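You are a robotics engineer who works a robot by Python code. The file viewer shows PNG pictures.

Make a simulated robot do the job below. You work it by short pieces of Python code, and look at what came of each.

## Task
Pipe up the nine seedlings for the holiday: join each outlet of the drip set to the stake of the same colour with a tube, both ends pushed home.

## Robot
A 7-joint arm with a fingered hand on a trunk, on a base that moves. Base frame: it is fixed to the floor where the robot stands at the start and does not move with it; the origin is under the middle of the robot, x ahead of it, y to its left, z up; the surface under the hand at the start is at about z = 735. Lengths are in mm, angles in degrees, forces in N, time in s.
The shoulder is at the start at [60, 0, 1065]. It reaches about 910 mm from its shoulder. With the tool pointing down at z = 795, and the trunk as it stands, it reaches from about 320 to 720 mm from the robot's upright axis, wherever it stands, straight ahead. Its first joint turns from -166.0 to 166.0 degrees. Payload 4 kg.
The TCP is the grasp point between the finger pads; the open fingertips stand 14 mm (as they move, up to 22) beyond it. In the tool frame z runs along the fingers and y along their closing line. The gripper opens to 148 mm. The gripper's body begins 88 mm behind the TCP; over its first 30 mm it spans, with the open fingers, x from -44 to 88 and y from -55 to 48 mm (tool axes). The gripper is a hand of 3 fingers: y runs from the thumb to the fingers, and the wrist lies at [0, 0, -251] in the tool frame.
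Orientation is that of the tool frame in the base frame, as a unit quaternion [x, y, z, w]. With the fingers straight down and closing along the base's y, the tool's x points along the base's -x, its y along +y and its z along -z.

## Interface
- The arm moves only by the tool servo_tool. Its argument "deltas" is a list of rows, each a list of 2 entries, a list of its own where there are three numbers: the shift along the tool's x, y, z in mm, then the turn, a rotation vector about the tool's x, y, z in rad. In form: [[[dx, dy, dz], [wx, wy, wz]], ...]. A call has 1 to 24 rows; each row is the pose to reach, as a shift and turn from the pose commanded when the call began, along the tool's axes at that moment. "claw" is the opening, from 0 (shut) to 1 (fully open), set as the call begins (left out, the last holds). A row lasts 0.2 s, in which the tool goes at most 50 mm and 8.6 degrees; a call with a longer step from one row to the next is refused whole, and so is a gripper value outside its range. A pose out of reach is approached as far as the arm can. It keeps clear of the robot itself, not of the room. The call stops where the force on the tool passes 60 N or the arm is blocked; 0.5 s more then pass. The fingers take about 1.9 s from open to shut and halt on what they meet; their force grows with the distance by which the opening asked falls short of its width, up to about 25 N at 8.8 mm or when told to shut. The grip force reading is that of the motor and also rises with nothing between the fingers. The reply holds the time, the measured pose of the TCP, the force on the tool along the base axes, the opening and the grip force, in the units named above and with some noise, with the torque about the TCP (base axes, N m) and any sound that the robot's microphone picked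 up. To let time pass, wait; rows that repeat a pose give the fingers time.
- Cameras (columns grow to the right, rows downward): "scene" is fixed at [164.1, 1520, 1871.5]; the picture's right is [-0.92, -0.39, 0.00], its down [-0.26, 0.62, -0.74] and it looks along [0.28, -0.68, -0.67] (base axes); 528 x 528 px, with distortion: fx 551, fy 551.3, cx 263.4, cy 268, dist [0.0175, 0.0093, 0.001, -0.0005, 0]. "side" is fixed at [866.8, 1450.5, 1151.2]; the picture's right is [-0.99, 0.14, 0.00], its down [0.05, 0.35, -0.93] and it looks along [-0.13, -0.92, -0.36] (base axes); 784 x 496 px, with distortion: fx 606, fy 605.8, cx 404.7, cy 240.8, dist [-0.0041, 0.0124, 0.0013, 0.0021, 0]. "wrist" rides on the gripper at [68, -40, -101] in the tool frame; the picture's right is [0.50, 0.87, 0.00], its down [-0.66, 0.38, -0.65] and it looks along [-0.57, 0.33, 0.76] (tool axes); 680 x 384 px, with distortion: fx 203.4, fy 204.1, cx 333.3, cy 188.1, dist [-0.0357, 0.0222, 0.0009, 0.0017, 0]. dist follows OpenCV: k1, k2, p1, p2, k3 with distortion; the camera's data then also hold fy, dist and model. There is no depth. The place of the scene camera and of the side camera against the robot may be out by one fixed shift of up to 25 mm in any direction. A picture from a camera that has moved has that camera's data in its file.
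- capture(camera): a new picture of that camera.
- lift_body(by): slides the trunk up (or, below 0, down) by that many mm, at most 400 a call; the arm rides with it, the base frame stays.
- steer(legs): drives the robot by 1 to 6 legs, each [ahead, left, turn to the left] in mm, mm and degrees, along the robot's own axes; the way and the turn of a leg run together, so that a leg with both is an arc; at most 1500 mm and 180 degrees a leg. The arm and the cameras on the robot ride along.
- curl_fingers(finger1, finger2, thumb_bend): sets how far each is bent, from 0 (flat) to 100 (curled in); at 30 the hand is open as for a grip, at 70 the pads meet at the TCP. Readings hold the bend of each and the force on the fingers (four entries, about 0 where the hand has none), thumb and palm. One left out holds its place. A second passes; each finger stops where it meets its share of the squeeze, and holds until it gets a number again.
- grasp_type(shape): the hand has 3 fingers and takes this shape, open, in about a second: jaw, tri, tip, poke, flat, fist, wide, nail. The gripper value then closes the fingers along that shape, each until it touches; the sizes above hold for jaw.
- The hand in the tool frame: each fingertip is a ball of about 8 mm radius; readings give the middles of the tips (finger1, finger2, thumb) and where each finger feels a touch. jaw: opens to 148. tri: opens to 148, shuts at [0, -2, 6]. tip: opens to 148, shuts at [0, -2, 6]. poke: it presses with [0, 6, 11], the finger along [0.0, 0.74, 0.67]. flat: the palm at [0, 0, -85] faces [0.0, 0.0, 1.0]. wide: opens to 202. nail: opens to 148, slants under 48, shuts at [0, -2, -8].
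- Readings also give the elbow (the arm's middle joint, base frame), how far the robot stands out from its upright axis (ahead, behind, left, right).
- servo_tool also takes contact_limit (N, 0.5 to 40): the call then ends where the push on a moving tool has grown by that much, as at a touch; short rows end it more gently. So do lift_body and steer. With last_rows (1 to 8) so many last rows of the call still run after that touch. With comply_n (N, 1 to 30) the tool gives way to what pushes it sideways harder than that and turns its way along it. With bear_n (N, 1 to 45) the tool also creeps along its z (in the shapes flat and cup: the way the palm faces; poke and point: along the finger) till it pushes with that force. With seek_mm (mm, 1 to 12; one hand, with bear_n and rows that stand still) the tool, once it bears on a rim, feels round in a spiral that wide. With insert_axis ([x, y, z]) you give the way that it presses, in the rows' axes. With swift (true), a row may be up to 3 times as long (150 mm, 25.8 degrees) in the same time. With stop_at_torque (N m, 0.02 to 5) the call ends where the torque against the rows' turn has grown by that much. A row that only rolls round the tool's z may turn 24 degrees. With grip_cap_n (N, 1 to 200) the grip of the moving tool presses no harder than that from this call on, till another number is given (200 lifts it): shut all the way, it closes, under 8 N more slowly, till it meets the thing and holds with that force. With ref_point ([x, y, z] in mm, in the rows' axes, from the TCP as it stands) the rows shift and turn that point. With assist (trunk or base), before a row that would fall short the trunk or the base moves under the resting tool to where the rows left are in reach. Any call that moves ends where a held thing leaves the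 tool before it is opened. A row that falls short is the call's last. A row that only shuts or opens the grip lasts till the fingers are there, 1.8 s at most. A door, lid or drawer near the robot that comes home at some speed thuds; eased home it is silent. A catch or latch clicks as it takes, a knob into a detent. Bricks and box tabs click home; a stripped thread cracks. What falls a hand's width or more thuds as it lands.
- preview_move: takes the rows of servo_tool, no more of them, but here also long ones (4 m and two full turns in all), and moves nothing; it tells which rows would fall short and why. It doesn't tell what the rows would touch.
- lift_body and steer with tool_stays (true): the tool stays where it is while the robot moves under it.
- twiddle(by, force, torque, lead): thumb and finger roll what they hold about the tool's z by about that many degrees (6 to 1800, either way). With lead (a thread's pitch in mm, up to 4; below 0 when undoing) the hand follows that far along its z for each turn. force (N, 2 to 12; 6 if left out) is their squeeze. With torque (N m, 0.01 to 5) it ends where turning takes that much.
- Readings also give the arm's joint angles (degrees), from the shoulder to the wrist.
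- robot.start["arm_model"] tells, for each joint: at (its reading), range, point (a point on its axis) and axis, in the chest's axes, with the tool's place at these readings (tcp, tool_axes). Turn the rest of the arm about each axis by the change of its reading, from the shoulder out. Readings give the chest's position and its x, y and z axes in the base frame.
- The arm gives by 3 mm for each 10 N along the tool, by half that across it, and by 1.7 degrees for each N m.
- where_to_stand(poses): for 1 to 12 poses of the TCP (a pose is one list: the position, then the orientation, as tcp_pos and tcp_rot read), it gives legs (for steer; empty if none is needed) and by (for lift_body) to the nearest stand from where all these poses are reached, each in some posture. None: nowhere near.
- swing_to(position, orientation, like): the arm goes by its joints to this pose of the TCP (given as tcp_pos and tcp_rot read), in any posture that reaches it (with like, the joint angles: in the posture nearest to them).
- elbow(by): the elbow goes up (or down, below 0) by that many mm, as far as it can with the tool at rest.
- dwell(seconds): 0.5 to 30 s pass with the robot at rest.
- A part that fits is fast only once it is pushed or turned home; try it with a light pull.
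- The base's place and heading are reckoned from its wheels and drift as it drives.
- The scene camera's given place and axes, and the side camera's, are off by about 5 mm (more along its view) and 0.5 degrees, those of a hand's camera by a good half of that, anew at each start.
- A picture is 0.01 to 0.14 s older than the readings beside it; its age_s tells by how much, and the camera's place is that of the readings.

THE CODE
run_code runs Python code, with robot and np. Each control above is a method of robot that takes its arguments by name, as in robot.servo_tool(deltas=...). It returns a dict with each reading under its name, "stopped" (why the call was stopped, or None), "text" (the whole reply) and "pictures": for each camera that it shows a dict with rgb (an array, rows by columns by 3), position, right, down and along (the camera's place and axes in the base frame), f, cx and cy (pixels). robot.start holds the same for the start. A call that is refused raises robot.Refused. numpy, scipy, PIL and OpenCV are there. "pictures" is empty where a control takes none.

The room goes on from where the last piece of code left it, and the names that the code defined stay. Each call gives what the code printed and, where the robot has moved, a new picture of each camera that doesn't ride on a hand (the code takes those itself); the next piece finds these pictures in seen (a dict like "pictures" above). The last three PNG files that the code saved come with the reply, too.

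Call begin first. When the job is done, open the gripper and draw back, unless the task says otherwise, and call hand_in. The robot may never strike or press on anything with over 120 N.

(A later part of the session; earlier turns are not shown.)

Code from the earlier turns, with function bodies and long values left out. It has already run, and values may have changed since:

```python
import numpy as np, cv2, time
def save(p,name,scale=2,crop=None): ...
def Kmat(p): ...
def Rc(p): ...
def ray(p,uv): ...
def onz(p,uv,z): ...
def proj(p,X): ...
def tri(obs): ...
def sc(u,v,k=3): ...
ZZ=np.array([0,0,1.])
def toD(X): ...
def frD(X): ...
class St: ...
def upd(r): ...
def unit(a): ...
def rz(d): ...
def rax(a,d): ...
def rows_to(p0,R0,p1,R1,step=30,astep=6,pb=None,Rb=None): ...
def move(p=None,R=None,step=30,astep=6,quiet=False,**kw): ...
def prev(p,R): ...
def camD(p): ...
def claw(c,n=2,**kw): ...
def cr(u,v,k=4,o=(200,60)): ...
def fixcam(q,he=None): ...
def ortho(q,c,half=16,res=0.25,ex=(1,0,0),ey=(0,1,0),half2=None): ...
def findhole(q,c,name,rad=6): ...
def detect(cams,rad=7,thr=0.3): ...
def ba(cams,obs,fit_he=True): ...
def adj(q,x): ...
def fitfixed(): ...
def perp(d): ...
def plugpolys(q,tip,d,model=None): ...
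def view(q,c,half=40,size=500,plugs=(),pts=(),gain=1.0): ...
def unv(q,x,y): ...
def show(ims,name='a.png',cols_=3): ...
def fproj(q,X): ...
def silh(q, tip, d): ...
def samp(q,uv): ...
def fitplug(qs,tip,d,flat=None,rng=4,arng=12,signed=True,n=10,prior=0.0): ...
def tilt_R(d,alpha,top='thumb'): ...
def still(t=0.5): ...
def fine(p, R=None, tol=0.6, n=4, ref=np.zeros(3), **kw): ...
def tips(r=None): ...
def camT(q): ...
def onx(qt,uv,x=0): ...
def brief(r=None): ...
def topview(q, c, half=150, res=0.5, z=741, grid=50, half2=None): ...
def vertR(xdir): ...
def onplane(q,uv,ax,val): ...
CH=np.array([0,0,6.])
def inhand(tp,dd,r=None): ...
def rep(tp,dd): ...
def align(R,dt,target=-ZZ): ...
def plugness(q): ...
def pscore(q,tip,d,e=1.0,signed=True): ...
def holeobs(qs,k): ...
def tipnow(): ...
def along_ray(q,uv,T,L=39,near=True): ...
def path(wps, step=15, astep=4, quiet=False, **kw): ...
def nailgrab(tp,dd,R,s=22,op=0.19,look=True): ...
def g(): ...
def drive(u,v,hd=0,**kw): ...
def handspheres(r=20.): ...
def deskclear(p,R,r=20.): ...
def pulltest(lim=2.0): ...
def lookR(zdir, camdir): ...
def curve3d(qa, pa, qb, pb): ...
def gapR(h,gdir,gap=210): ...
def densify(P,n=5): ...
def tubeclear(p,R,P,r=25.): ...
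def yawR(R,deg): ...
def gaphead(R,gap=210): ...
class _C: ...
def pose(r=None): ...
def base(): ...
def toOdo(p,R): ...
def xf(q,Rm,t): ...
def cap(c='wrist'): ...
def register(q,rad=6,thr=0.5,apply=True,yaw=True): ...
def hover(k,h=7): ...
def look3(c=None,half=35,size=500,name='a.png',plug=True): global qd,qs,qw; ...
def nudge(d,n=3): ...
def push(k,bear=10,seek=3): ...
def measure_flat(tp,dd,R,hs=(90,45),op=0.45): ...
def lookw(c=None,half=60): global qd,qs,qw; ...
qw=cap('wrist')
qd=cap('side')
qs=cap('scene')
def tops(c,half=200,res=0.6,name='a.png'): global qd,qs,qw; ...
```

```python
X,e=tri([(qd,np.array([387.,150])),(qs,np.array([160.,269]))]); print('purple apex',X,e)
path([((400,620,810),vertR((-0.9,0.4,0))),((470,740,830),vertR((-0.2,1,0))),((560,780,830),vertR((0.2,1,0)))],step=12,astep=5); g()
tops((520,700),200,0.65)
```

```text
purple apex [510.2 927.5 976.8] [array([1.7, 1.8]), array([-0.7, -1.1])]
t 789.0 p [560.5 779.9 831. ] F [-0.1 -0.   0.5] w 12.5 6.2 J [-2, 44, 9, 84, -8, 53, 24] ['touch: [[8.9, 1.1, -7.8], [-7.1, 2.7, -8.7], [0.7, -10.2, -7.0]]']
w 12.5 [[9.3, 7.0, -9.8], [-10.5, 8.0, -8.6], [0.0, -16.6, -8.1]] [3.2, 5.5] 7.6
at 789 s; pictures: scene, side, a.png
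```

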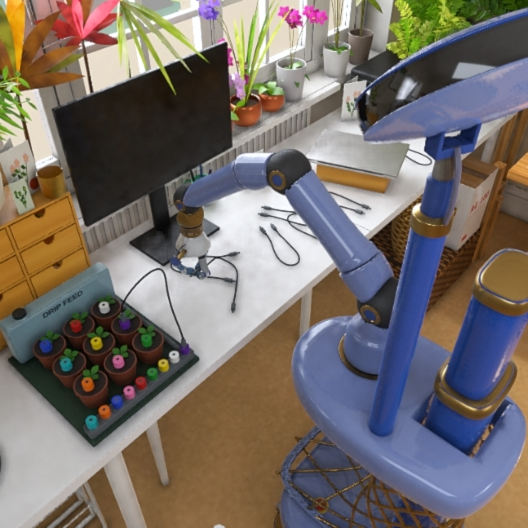

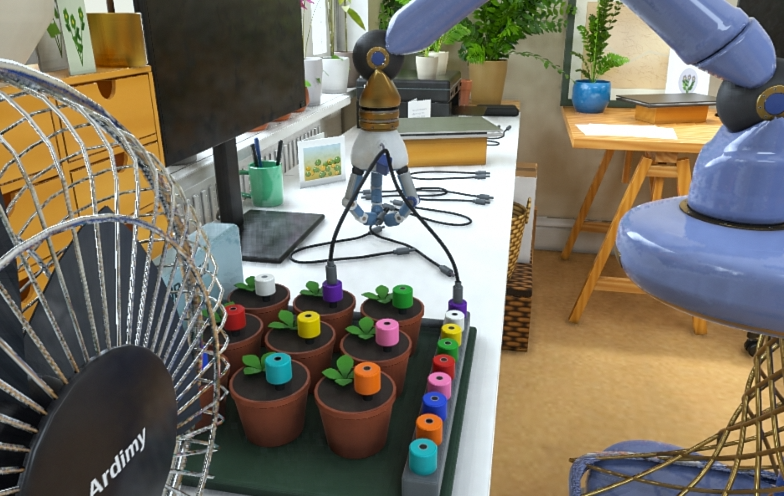

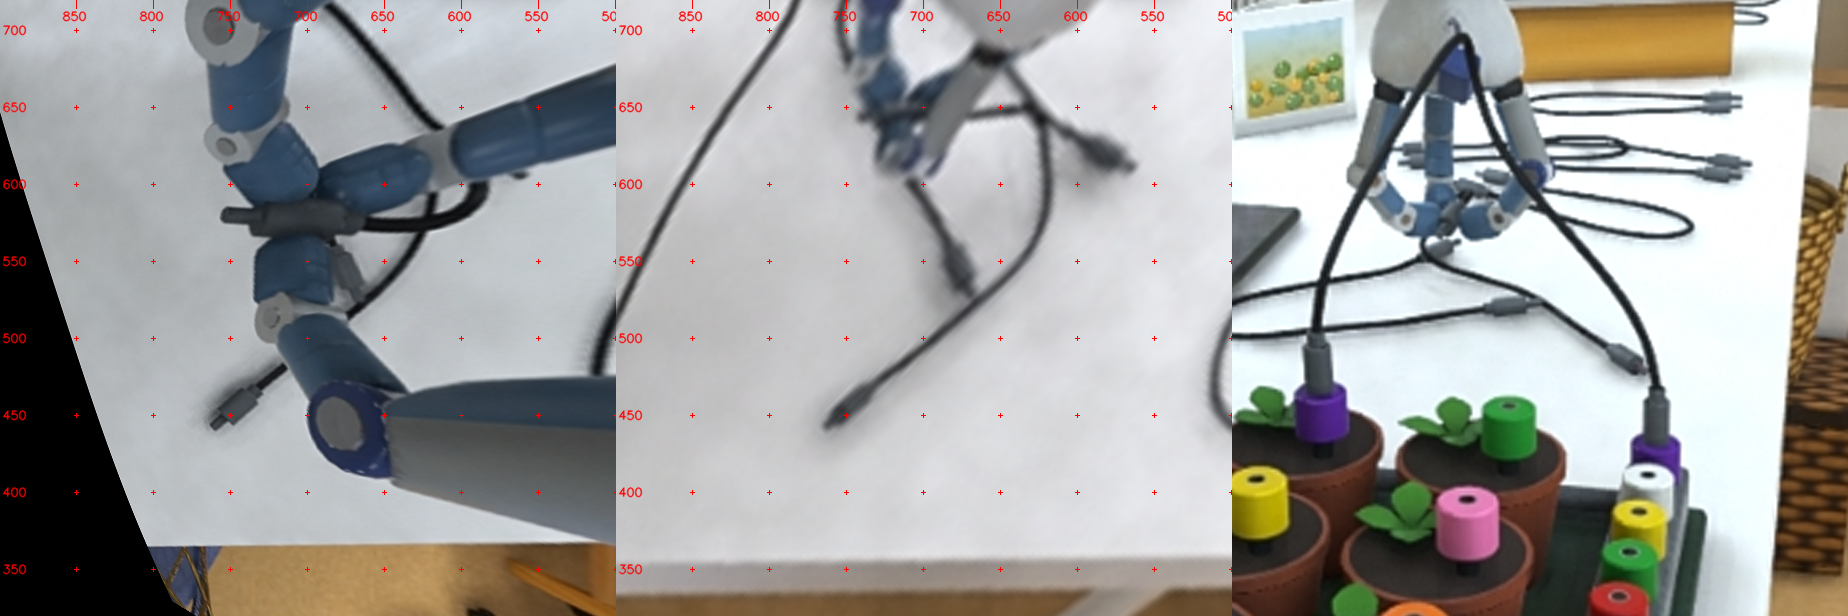

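```python
p,R=pose()
path([((545,785,815),vertR((-0.7,0.7,0)))],step=12,astep=5); g()
tops((520,700),200,0.65)
```

```text
t 792.0 p [544.1 784.9 815.4] F [-0.2  1.8  0.4] w 12.1 6.1 J [6, 45, 21, 88, -19, 50, -23] ['touch: [[7.8, 2.2, -6.4], [-6.0, 2.9, -8.8], [0.4, -10.1, -7.3]]']
w 12.1 [[9.5, 6.6, -9.8], [-10.5, 8.0, -8.6], [0.0, -16.6, -8.1]] [3.6, 5.3] 7.2
at 793 s; pictures: scene, side, a.png
```

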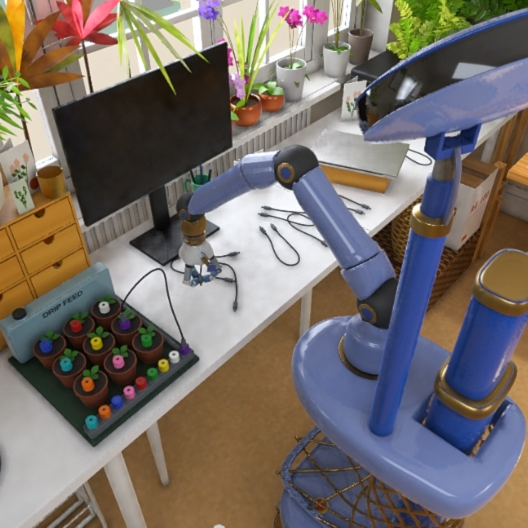

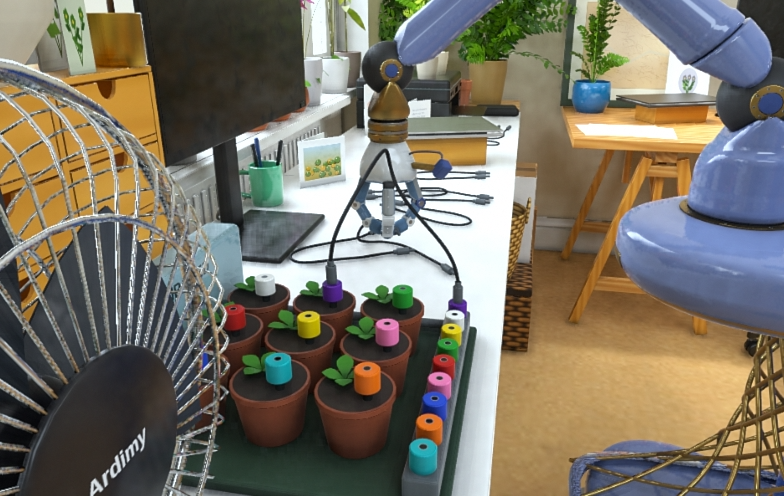

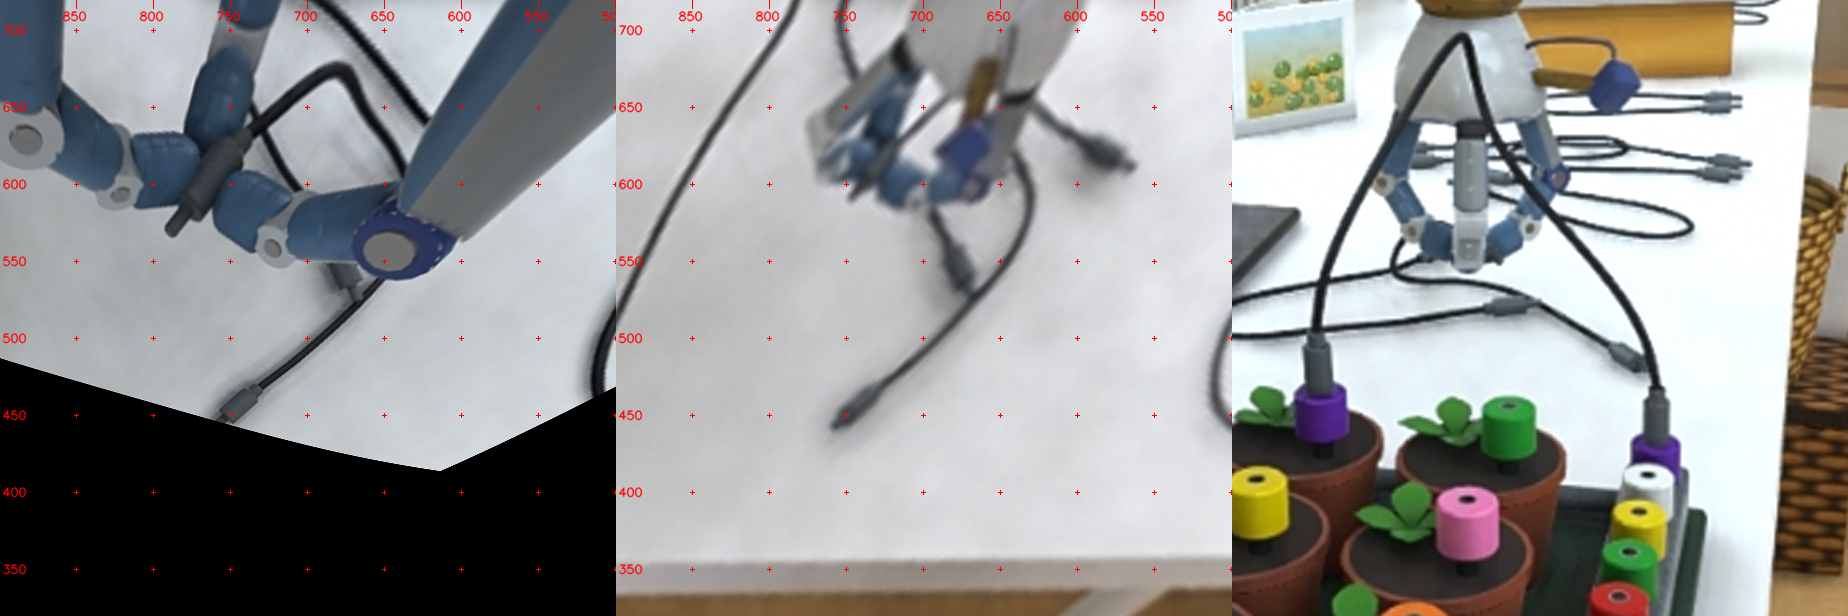

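```python
path([((500,820,805),vertR((-0.6,0.8,0))),((455,825,775),vertR((-0.55,0.83,0)))],step=10,astep=5); g()
tops((470,740),160,0.52)
```

```text
t 799.5 p [456.2 824.6 776.1] F [-0.9  0.5  0.2] w 11.9 6.3 J [-2, 39, 17, 108, -18, 36, -4] ['touch: [[6.6, 1.8, -6.8], [-6.1, 3.4, -8.8], [1.1, -8.9, -7.0]]']
w 11.9 [[9.5, 6.6, -9.8], [-9.2, 7.0, -8.5], [0.0, -16.6, -8.1]] [3.8, 4.7] 7.2
at 800 s; pictures: scene, side, a.png
```

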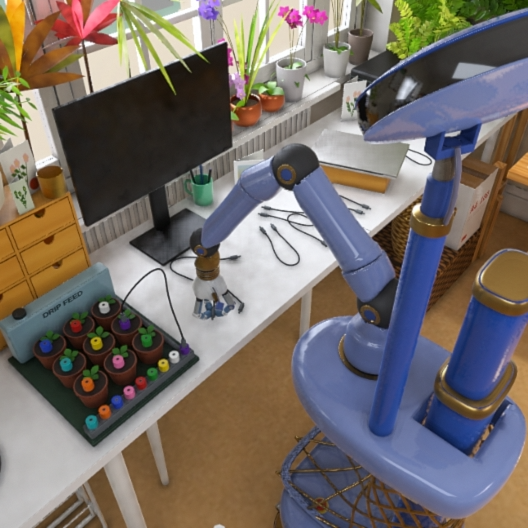

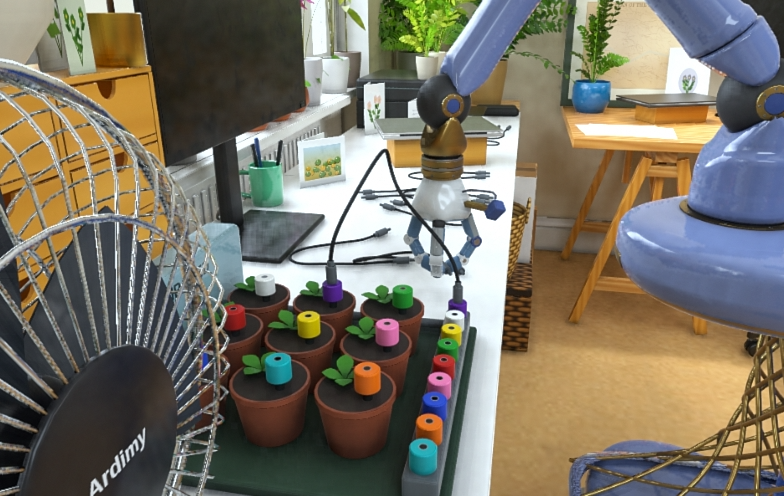

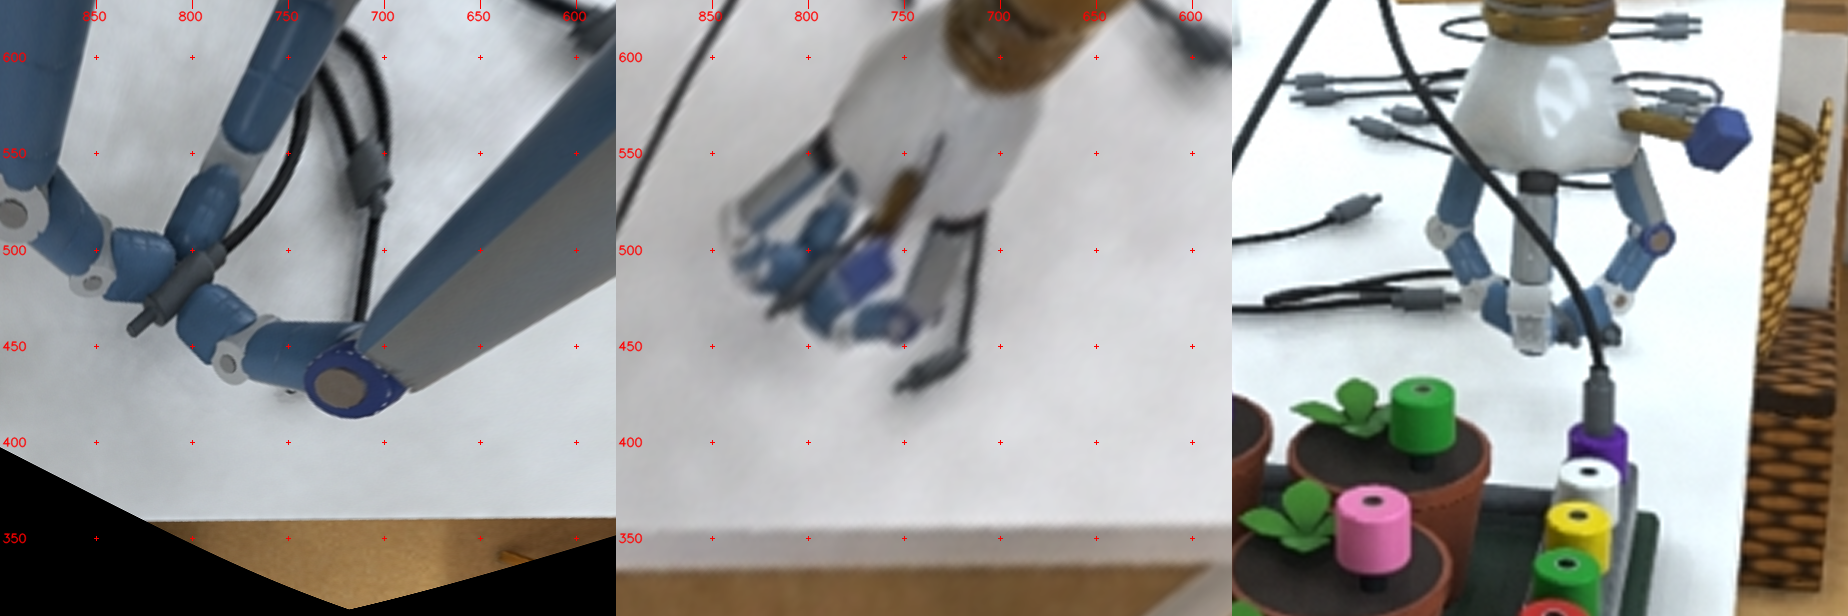

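```python
path([((520,835,765),vertR((-0.4,0.9,0))),((545,840,745),vertR((-0.3,0.95,0)))],step=10,astep=5); g()
p,R=pose(); move((p[0],p[1],739.5),R,step=3,quiet=True)
claw(0.25,n=3,grip_cap_n=200); p,R=pose(); move(p+ZZ*60,R,step=20,quiet=True)
upd(robot.grasp_type(shape='jaw'))
R=vertR((-0.5,0.86,0))
tp,dd=measure_flat((432,753),(-0.5,0.86),R)
tops((500,760),160,0.52,'b.png')
```

```text
t 802.8 p [544.6 838.2 744.9] F [-0.2  0.5 -0.8] w 11.9 6.7 J [-6, 53, 12, 85, -14, 44, 7] ['touch: [[6.2, 2.5, -6.6], [-6.2, 3.0, -9.0], [0.3, -9.7, -7.4]]']
w 11.9 [[9.5, 6.6, -9.8], [-9.2, 7.0, -8.5], [0.0, -16.6, -8.1]] [3.9, 4.8] 7.2
[434.5 754.5 742. ] [-0.499, 0.867, 0.0] 0.05
[431.4 755.3 742. ] [-0.462, 0.887, 0.0] 0.08
at 813 s; pictures: scene, side, a.png, b.png
```

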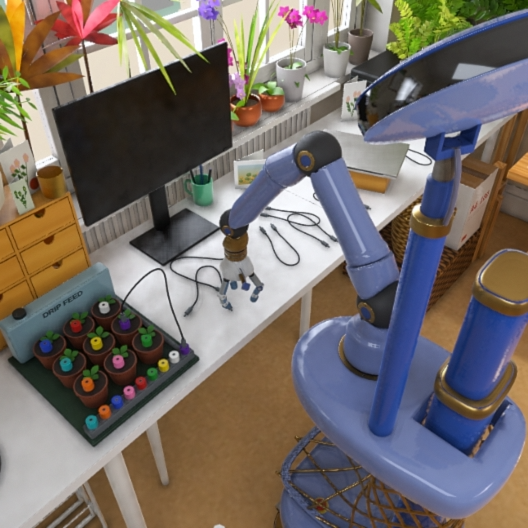

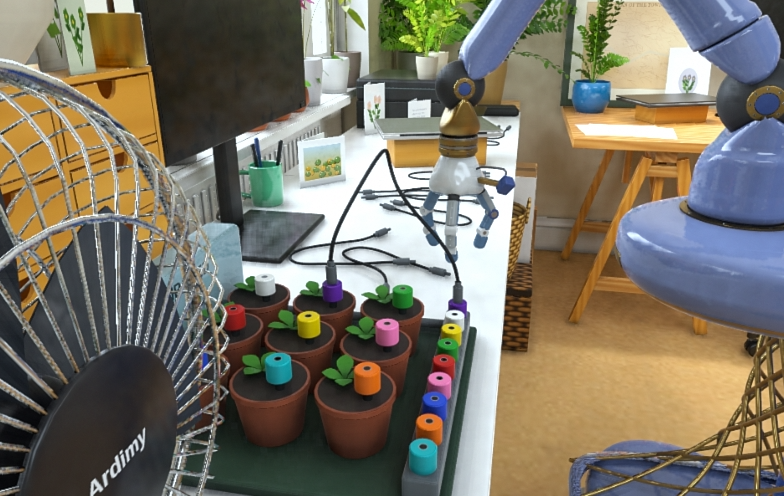

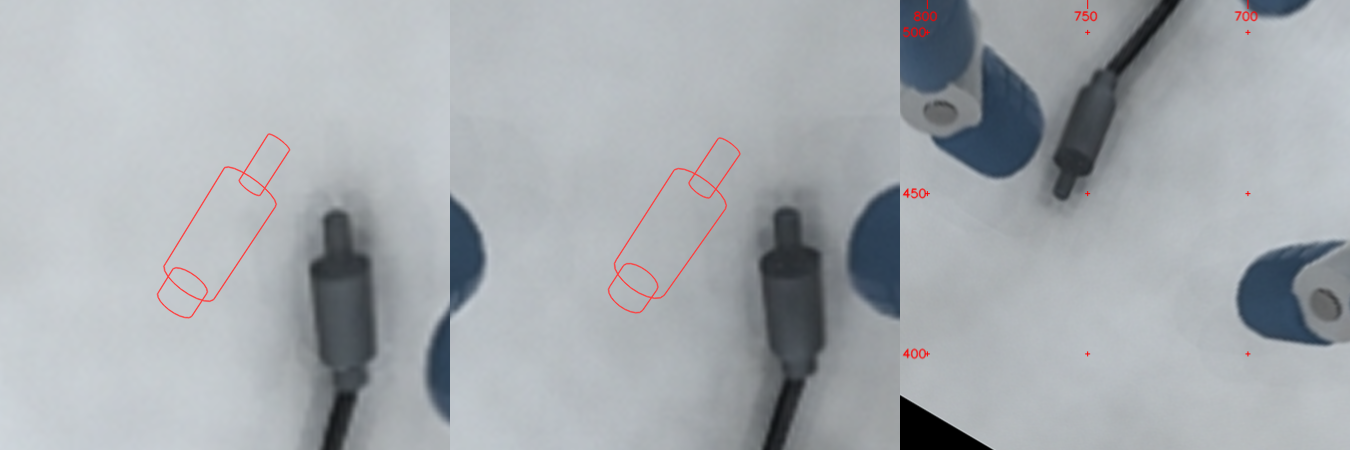

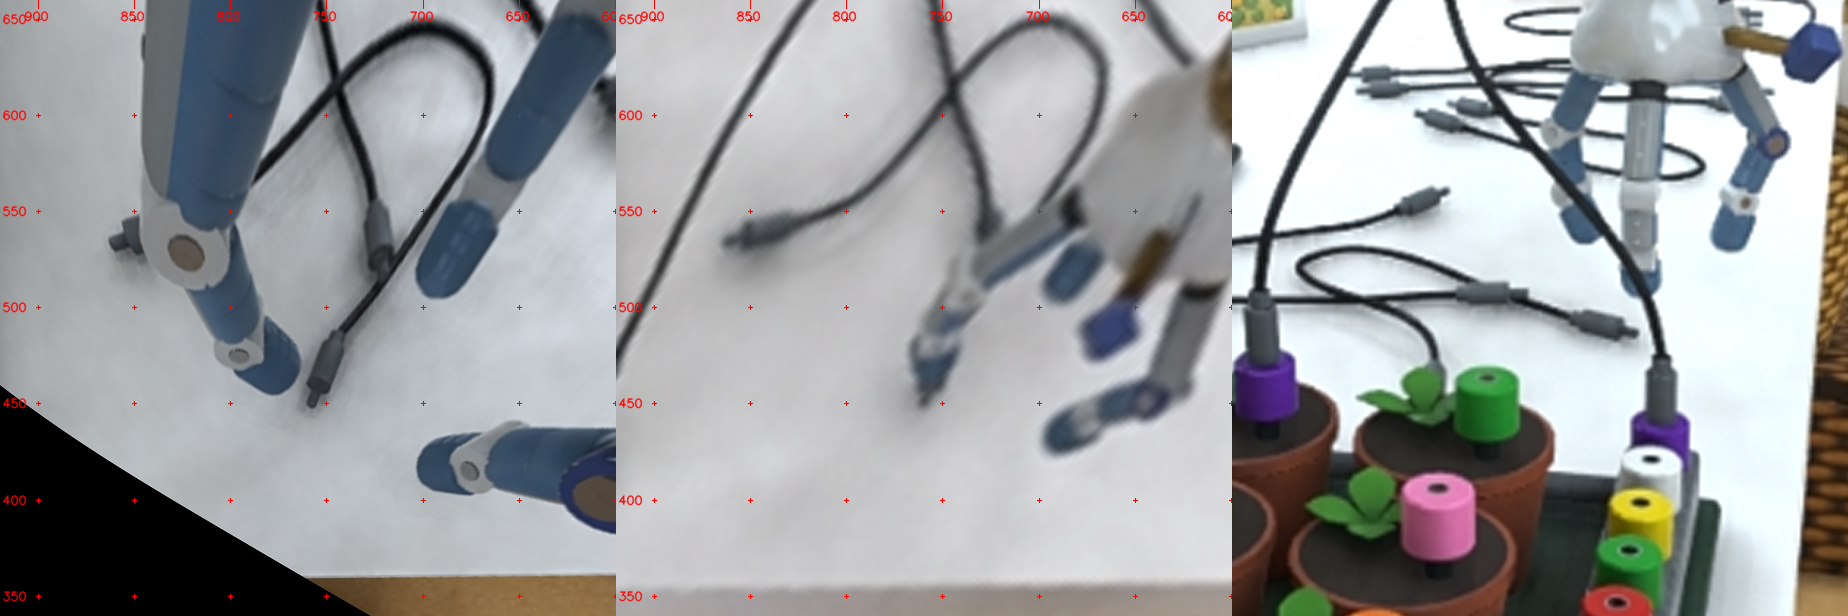

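```python
R=vertR((-0.94,0.35,0))
tp,dd=measure_flat((449,758),(-0.94,0.35),R,hs=(60,40))
ok=nailgrab(tp,dd,R); print(ok)
if ok:
    path([((400,745,745),vertR((-1,0.1,0))),((335,745,744),vertR((-1,0,0)))],step=10,astep=5); g()
tops((460,740),180,0.58,'b.png')
```

```text
[448.  758.4 742. ] [-0.93, 0.368, 0.0] 4.04
[447.8 757.9 742. ] [-0.93, 0.366, 0.0] 4.02
touch z 735.0 None
w 14.6 [[13.3, 6.3, -9.1], [-10.4, 5.9, -9.1], [0.7, -17.0, -8.7]] [4.5, 3.4, 0.0, 0.0, 6.9, 0.0] [[10.3, 3.0, -8.7], [-8.6, -0.3, -7.0], [-1.3, -11.3, -7.9]]
True
t 834.6 p [335.8 744.7 745.3] F [-1.  -0.4  0.5] w 14.5 6.1 J [12, 32, 21, 136, -38, 17, -47] ['touch: [[10.4, 2.8, -6.9], [-10.0, 0.2, -6.3], [-1.4, -10.2, -7.8]]']
w 14.5 [[13.3, 6.3, -9.1], [-10.9, 5.8, -8.5], [0.1, -16.3, -7.7]] [4.6, 3.5] 7.2
at 835 s; pictures: scene, side, a.png, b.png
```

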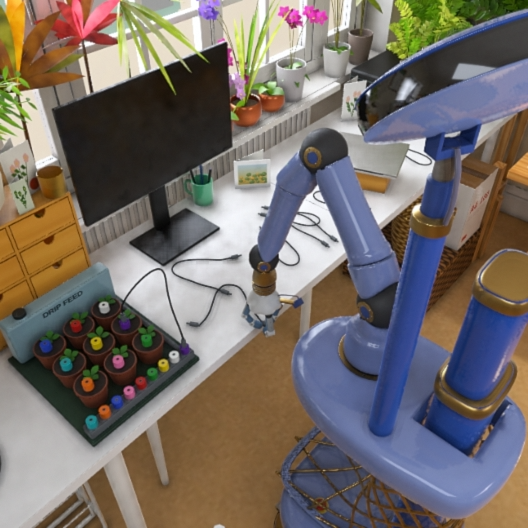

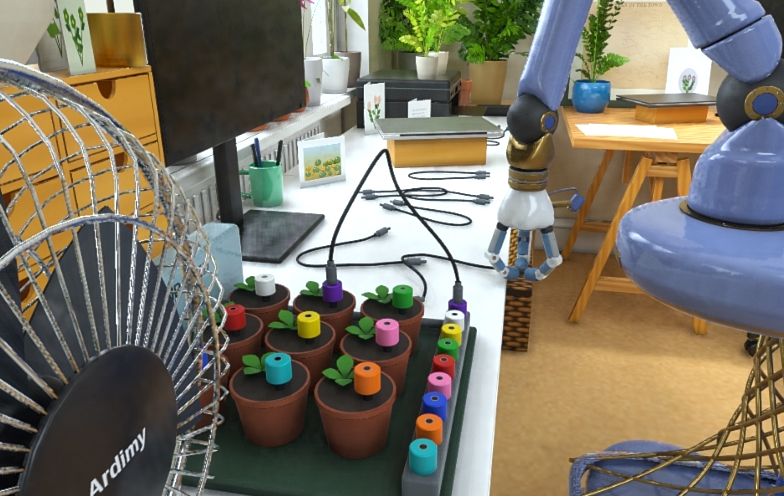

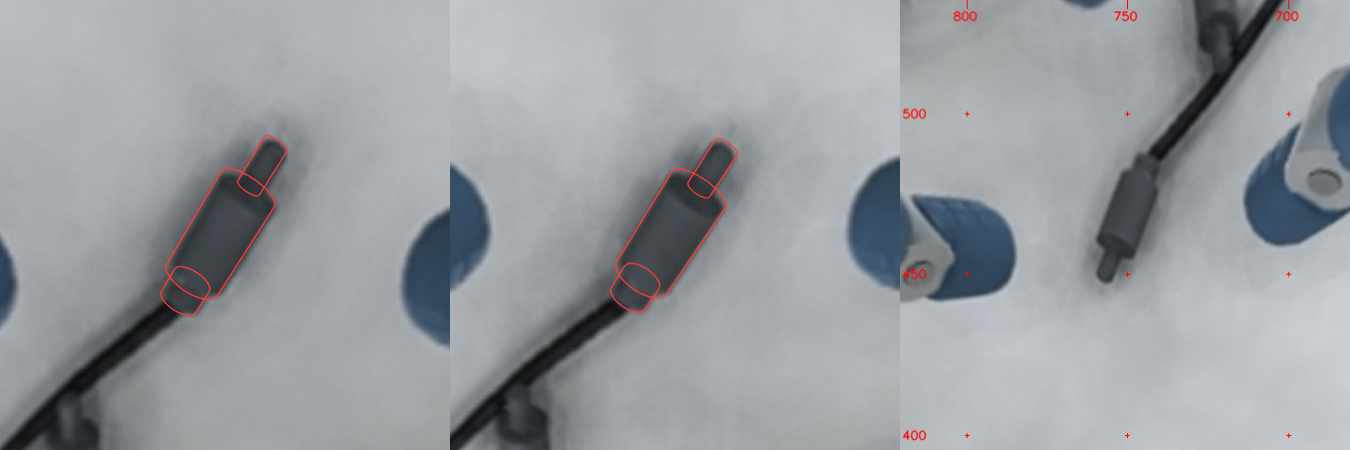

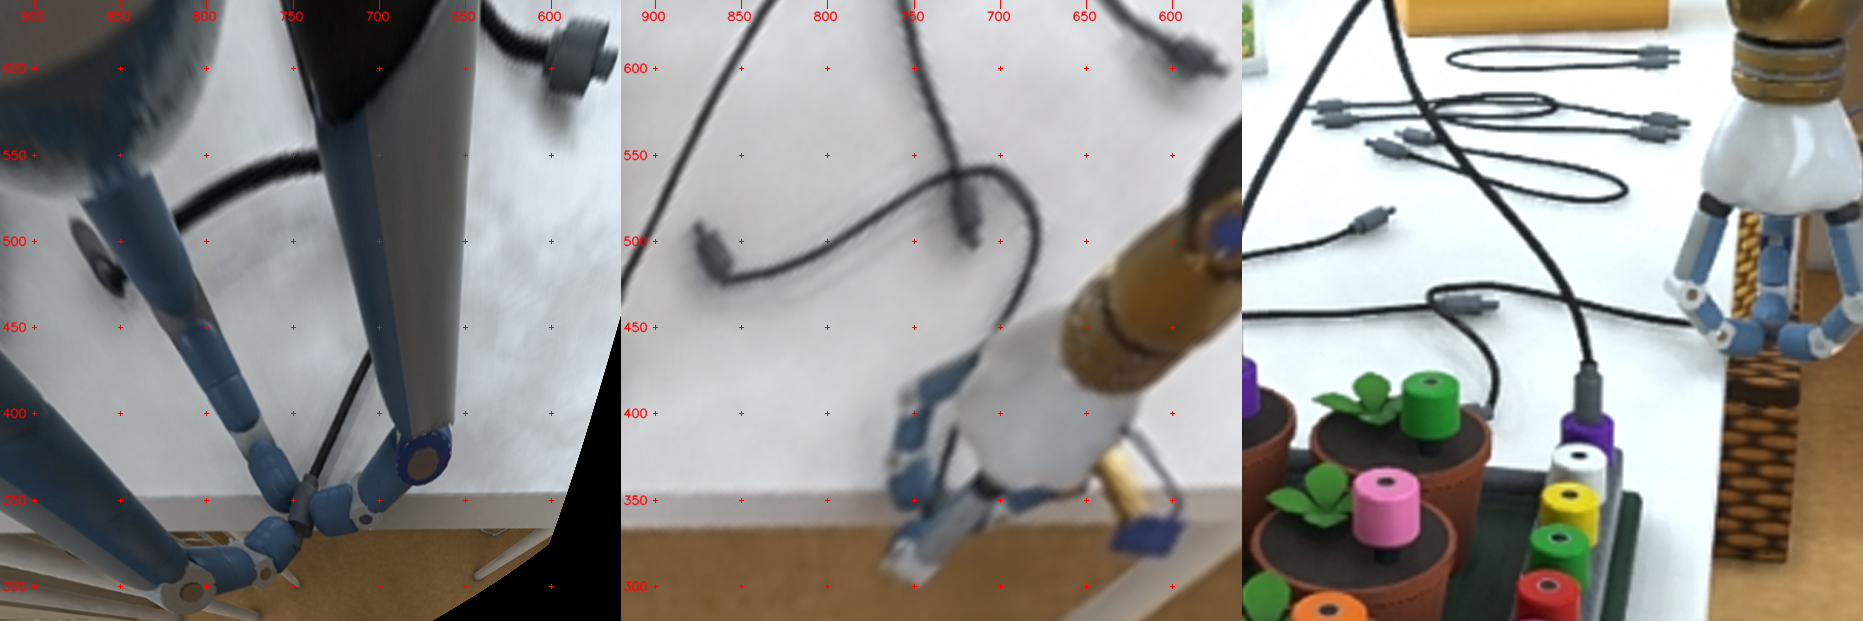

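```python
p,R=pose()
path([((301,750,744),vertR((-1,0.15,0)))],step=8,astep=5); g()
claw(0.32,n=4,grip_cap_n=200); still(1.5)
p,R=pose(); move(p+ZZ*50,R,step=15,quiet=True)
upd(robot.grasp_type(shape='jaw'))
c=np.array([325,745,715.])
qw=cap('wrist'); qd=cap('side'); qs=cap('scene')
show([view(qw,c,60,500),view(qd,c,90,500),view(qs,(420,750,735),200,500)],'a.png')
```

```text
t 836.2 p [299.7 750.4 743.2] F [-0.7  0.3 -0.4] w 15.2 6.1 J [4, 29, 13, 143, -38, 10, -35] ['touch: [[10.4, 3.6, -7.7], [-10.3, 0.0, -7.3], [-0.3, -10.9, -8.5]]']
w 15.2 [[13.3, 6.3, -9.1], [-11.2, 5.4, -8.5], [0.1, -16.2, -9.5]] [4.5, 3.5] 7.5
at 842 s; pictures: scene, side, a.png
```

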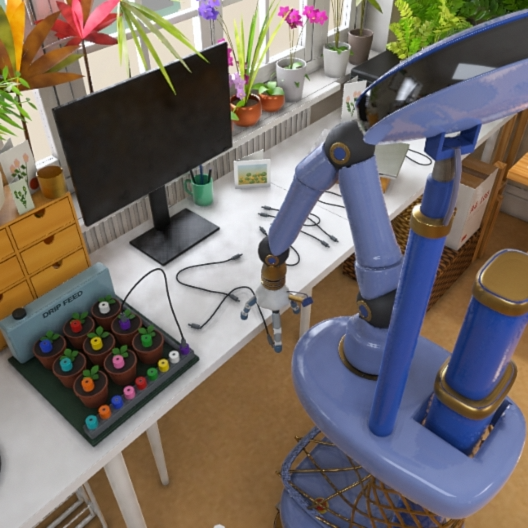

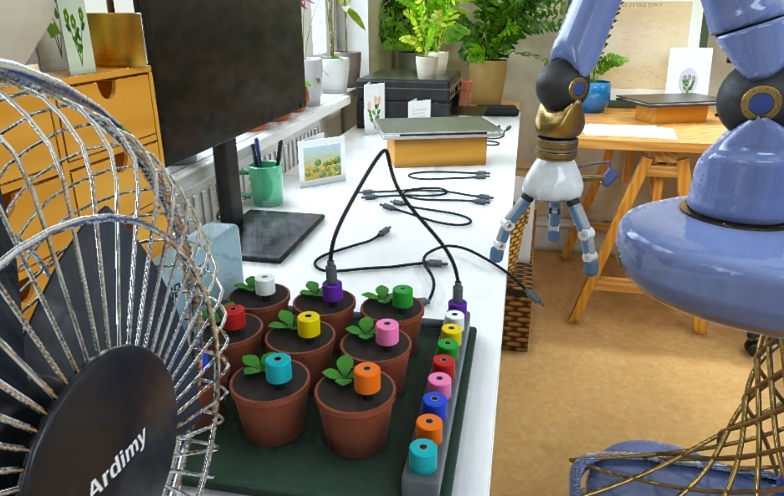

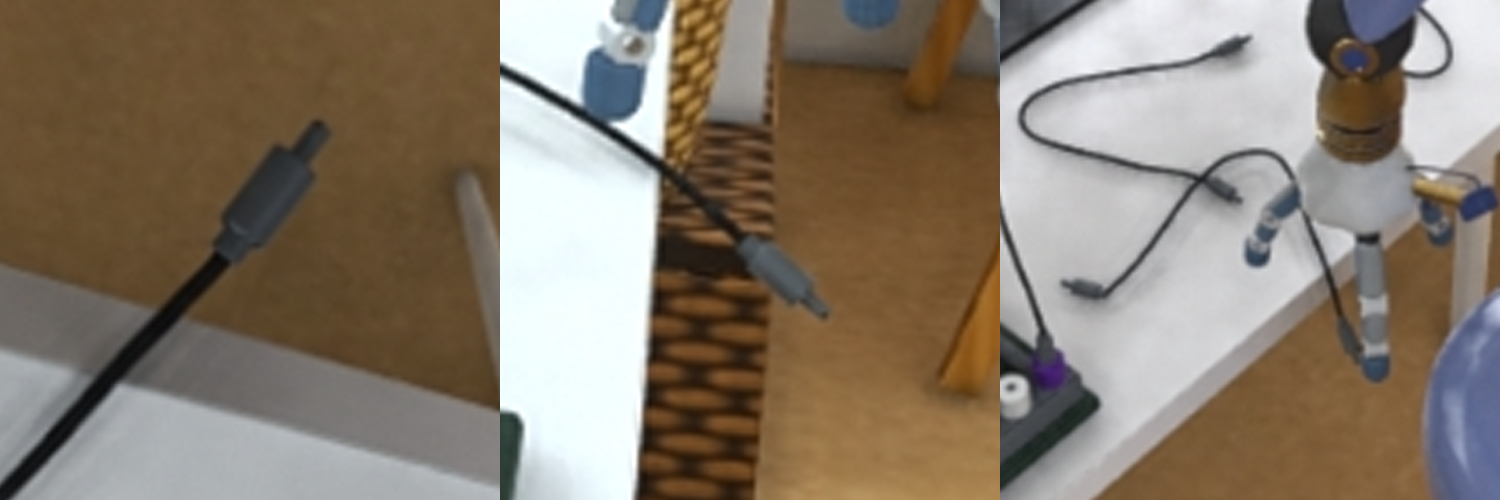

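```python
Xt,e1=tri([(qd,unv(qd,327,316)),(qw,unv(qw,322,125))])
Xc,e2=tri([(qd,unv(qd,242,238)),(qw,unv(qw,225,256))])
print(Xt,Xc,e1,e2,np.linalg.norm(Xt-Xc))
tp,dd,s_=fitplug([qw,qd],Xt,unit(Xt-Xc),signed=False,rng=2,arng=6); print(tp,dd.round(2).tolist(),s_)
show([view(q,tp-dd*19,40,450,plugs=[(tp,dd)]) for q in (qw,qd,qs)],'a.png')
c=tp-dd*25; print(c)
hd=unit([-dd[0],-dd[1],0])
for tilt in (0,8,15,22,30):
    h=unit(hd*np.sin(np.radians(tilt))+ZZ*np.cos(np.radians(tilt)))
    R,gd=gapR(h,-dd,210); p=c-R@CH
    print(tilt,'theta %.0f'%np.degrees(np.arccos(h@-dd)),deskclear(p,R,22),deskclear(p,R,14))
```

```text
[296.9 753.1 695.7] [327.9 739.6 716.8] [array([-0.3, -0.1]), array([ 0.2, -0.4])] [array([0.1, 0.1]), array([-0.1,  0.2])] 39.822967828005766
[297.7 752.9 696.8] [-0.79, 0.34, -0.5] 2.31770697750604
[317.6 744.3 709.4]
0 theta 60 (np.float64(-0.621537894526897), array([-34.7,  20.1, -23.2,  10.5])) (np.float64(3.8830776457913974), array([-32. ,  18.5, -28. ,  10.5]))
8 theta 52 (np.float64(-4.835205120971312), array([-34.7,  20.1, -23.2,  10.5])) (np.float64(-1.2027496431362632), array([-32. ,  18.5, -28. ,  10.5]))
15 theta 45 (np.float64(-8.845874028686694), array([-37.2,  21.5, -28. ,  10.5])) (np.float64(-5.648707335891299), array([-32. ,  18.5, -28. ,  10.5]))
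22 theta 38 (np.float64(-10.5), array([-37.2,  21.5, -28. ,  10.5])) (np.float64(-9.254984880408244), array([-32. ,  18.5, -28. ,  10.5]))
30 theta 30 (np.float64(-12.15), array([-42.7,  24.6, -37.2,  12.2])) (np.float64(-11.47330419317168), array([-38.6,  22.3, -37.2,  12.2]))
at 842 s; pictures: a.png
```

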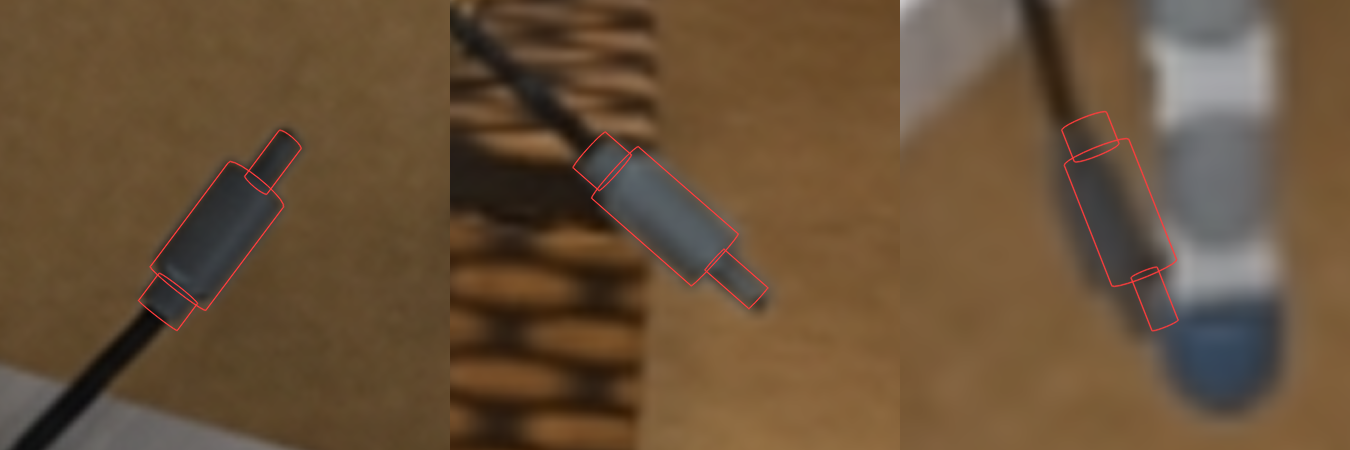

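```python
move((400,800,860),vertR((-0.5,-0.85,0)),step=25); still()
tops((470,800),160,0.52,'b.png')
```

```text
err 1.1 0.5 t 845.0 p [400.2 800.7 859.2] F [-0.1  0.1  0. ] w 147.6 0.0 J [28, 29, 51, 120, -32, 47, -107] []
at 846 s; pictures: scene, side, b.png
```

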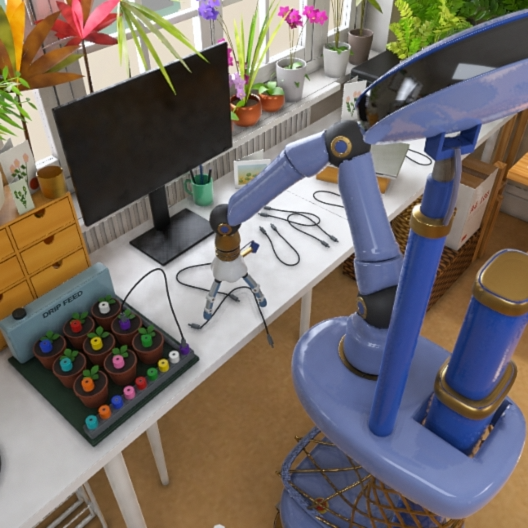

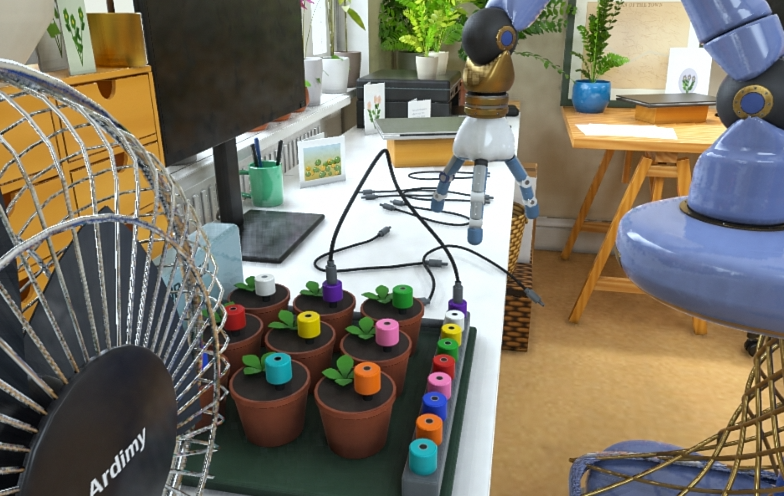

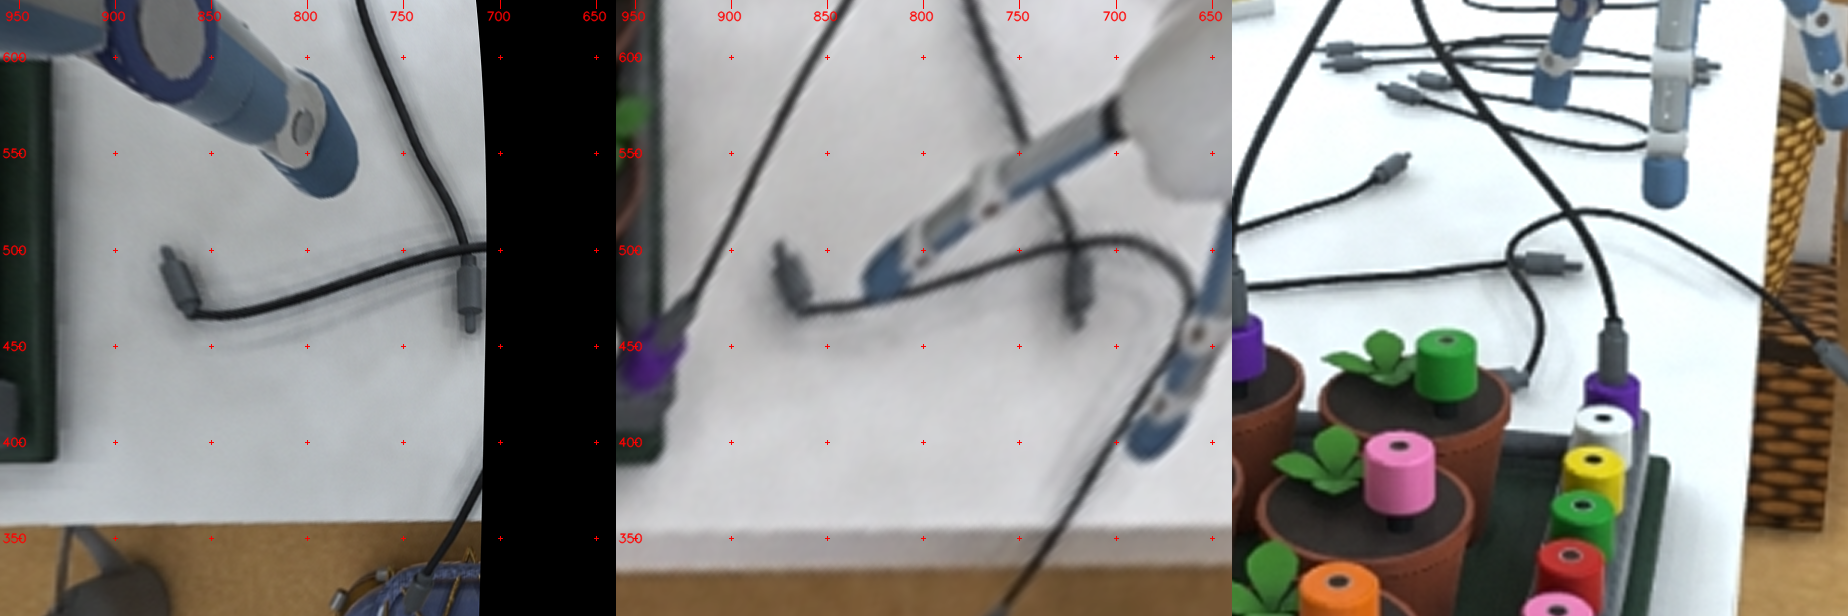

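```python
R=vertR((-0.92,-0.39,0))
tp,dd=measure_flat((502,874),(0.92,0.39),R,hs=(60,40),op=0.35)
ok=nailgrab(tp,dd,R); print(ok); still(1)
qw=cap('wrist'); qd=cap('side'); qs=cap('scene')
show([view(qw,pose()[0],60,500),view(qd,(380,750,735),130,500),view(qs,(420,780,735),200,500)],'b.png')
```

```text
err 3.0 0.2 t 849.7 p [484.1 864.9 803.8] F [ 1.  -0.3  0.6] w 50.9 0.0 J [6, 44, 34, 99, -32, 48, -69] []
[499.5 874.6 742. ] [0.925, 0.38, 0.0] 3.97
err 3.2 0.1 t 850.8 p [476.1 867.1 782.5] F [-0.5  0.7  0.3] w 50.9 0.1 J [5, 46, 33, 100, -34, 44, -68] []
[500.8 875.1 742. ] [0.92, 0.392, 0.0] 3.79
touch z 734.9 [[16.0, 8.4, 0.2], None, [0.1, -21.8, -0.6]]
w 14.8 [[11.8, 6.0, -9.1], [-12.8, 7.5, -9.4], [0.3, -16.0, -7.6]] [3.0, 5.0, 0.1, 0.0, 6.6, 0.0] [[10.3, 0.6, -9.3], [-9.2, 2.2, -9.1], [1.4, -10.0, -8.1]]
True
at 866 s; pictures: scene, side, a.png, b.png
```

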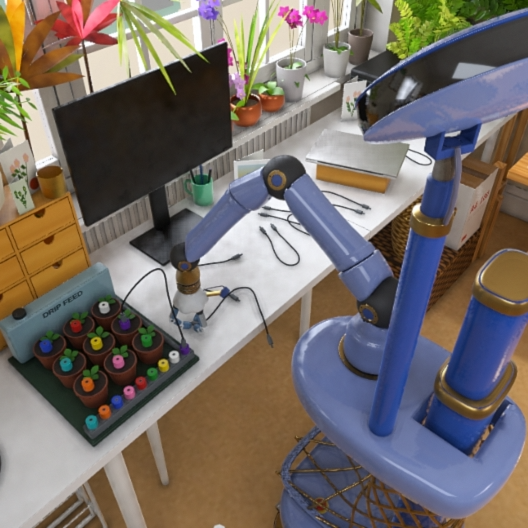

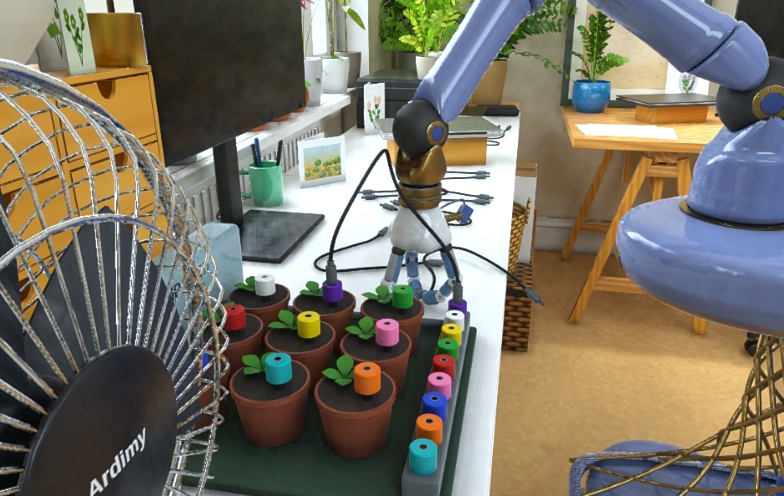

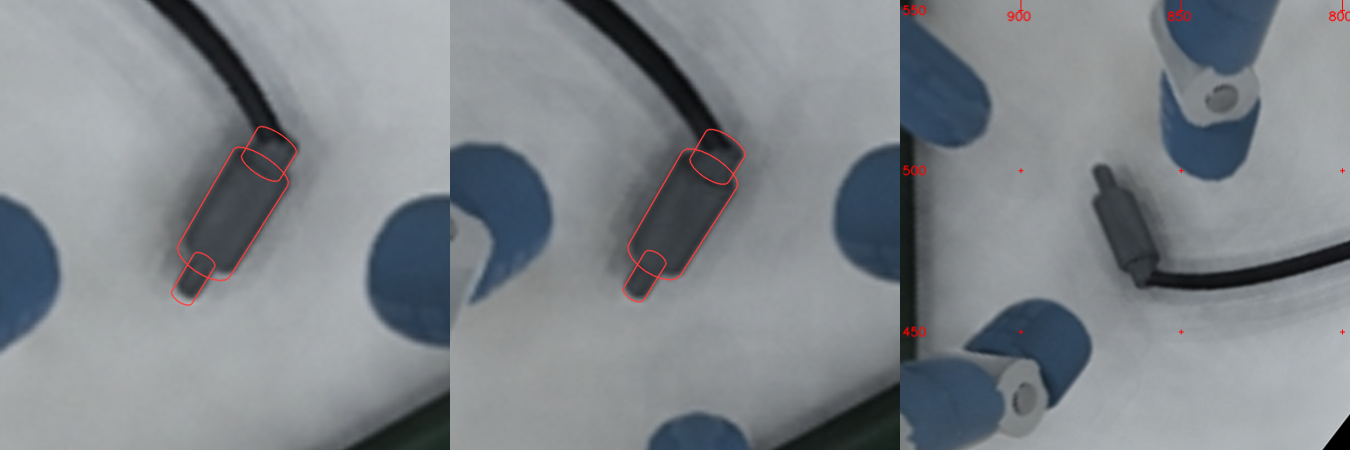

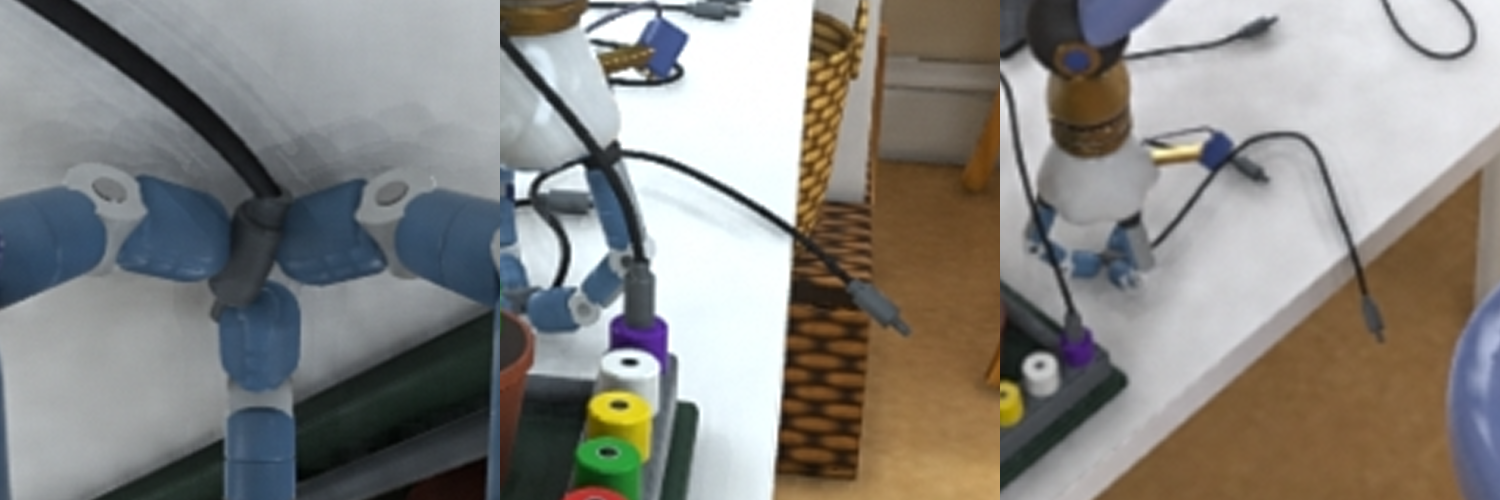

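```python
p,R=pose(); col=p+R@np.array([17,-3.5,-8.])
outs=[]
for a in (35,65):
    R1=rz(a)@R; p1=col-R1@np.array([17,-3.5,-8.])+np.array([0,-a*0.15,0])
    path([(p1,R1)],step=6,astep=5); still(0.7)
    qw=cap('wrist'); qd=cap('side'); qs=cap('scene')
    outs+=[view(qw,pose()[0],60,450),view(qd,(380,750,735),130,450),view(qs,(420,780,735),200,450)]
g(); show(outs,'b.png')
```

```text
t 867.9 p [472.2 872.3 746.3] F [-0.4  0.3  0.4] w 14.1 5.6 J [8, 52, 38, 101, -45, 44, -94] ['touch: [[11.3, 0.5, -8.2], [-9.2, 3.6, -7.8], [0.9, -9.6, -8.1]]']
t 870.3 p [463.8 869.  745.1] F [-0.4  0.7  0.9] w 14.1 6.9 J [12, 54, 44, 103, -51, 45, -119] ['touch: [[12.1, 0.5, -8.1], [-9.8, 2.6, -7.7], [0.9, -10.1, -8.4]]']
w 14.2 [[11.5, 5.3, -8.8], [-12.8, 7.5, -9.4], [0.6, -15.2, -8.6]] [3.7, 5.2] 7.7
at 871 s; pictures: scene, side, b.png
```

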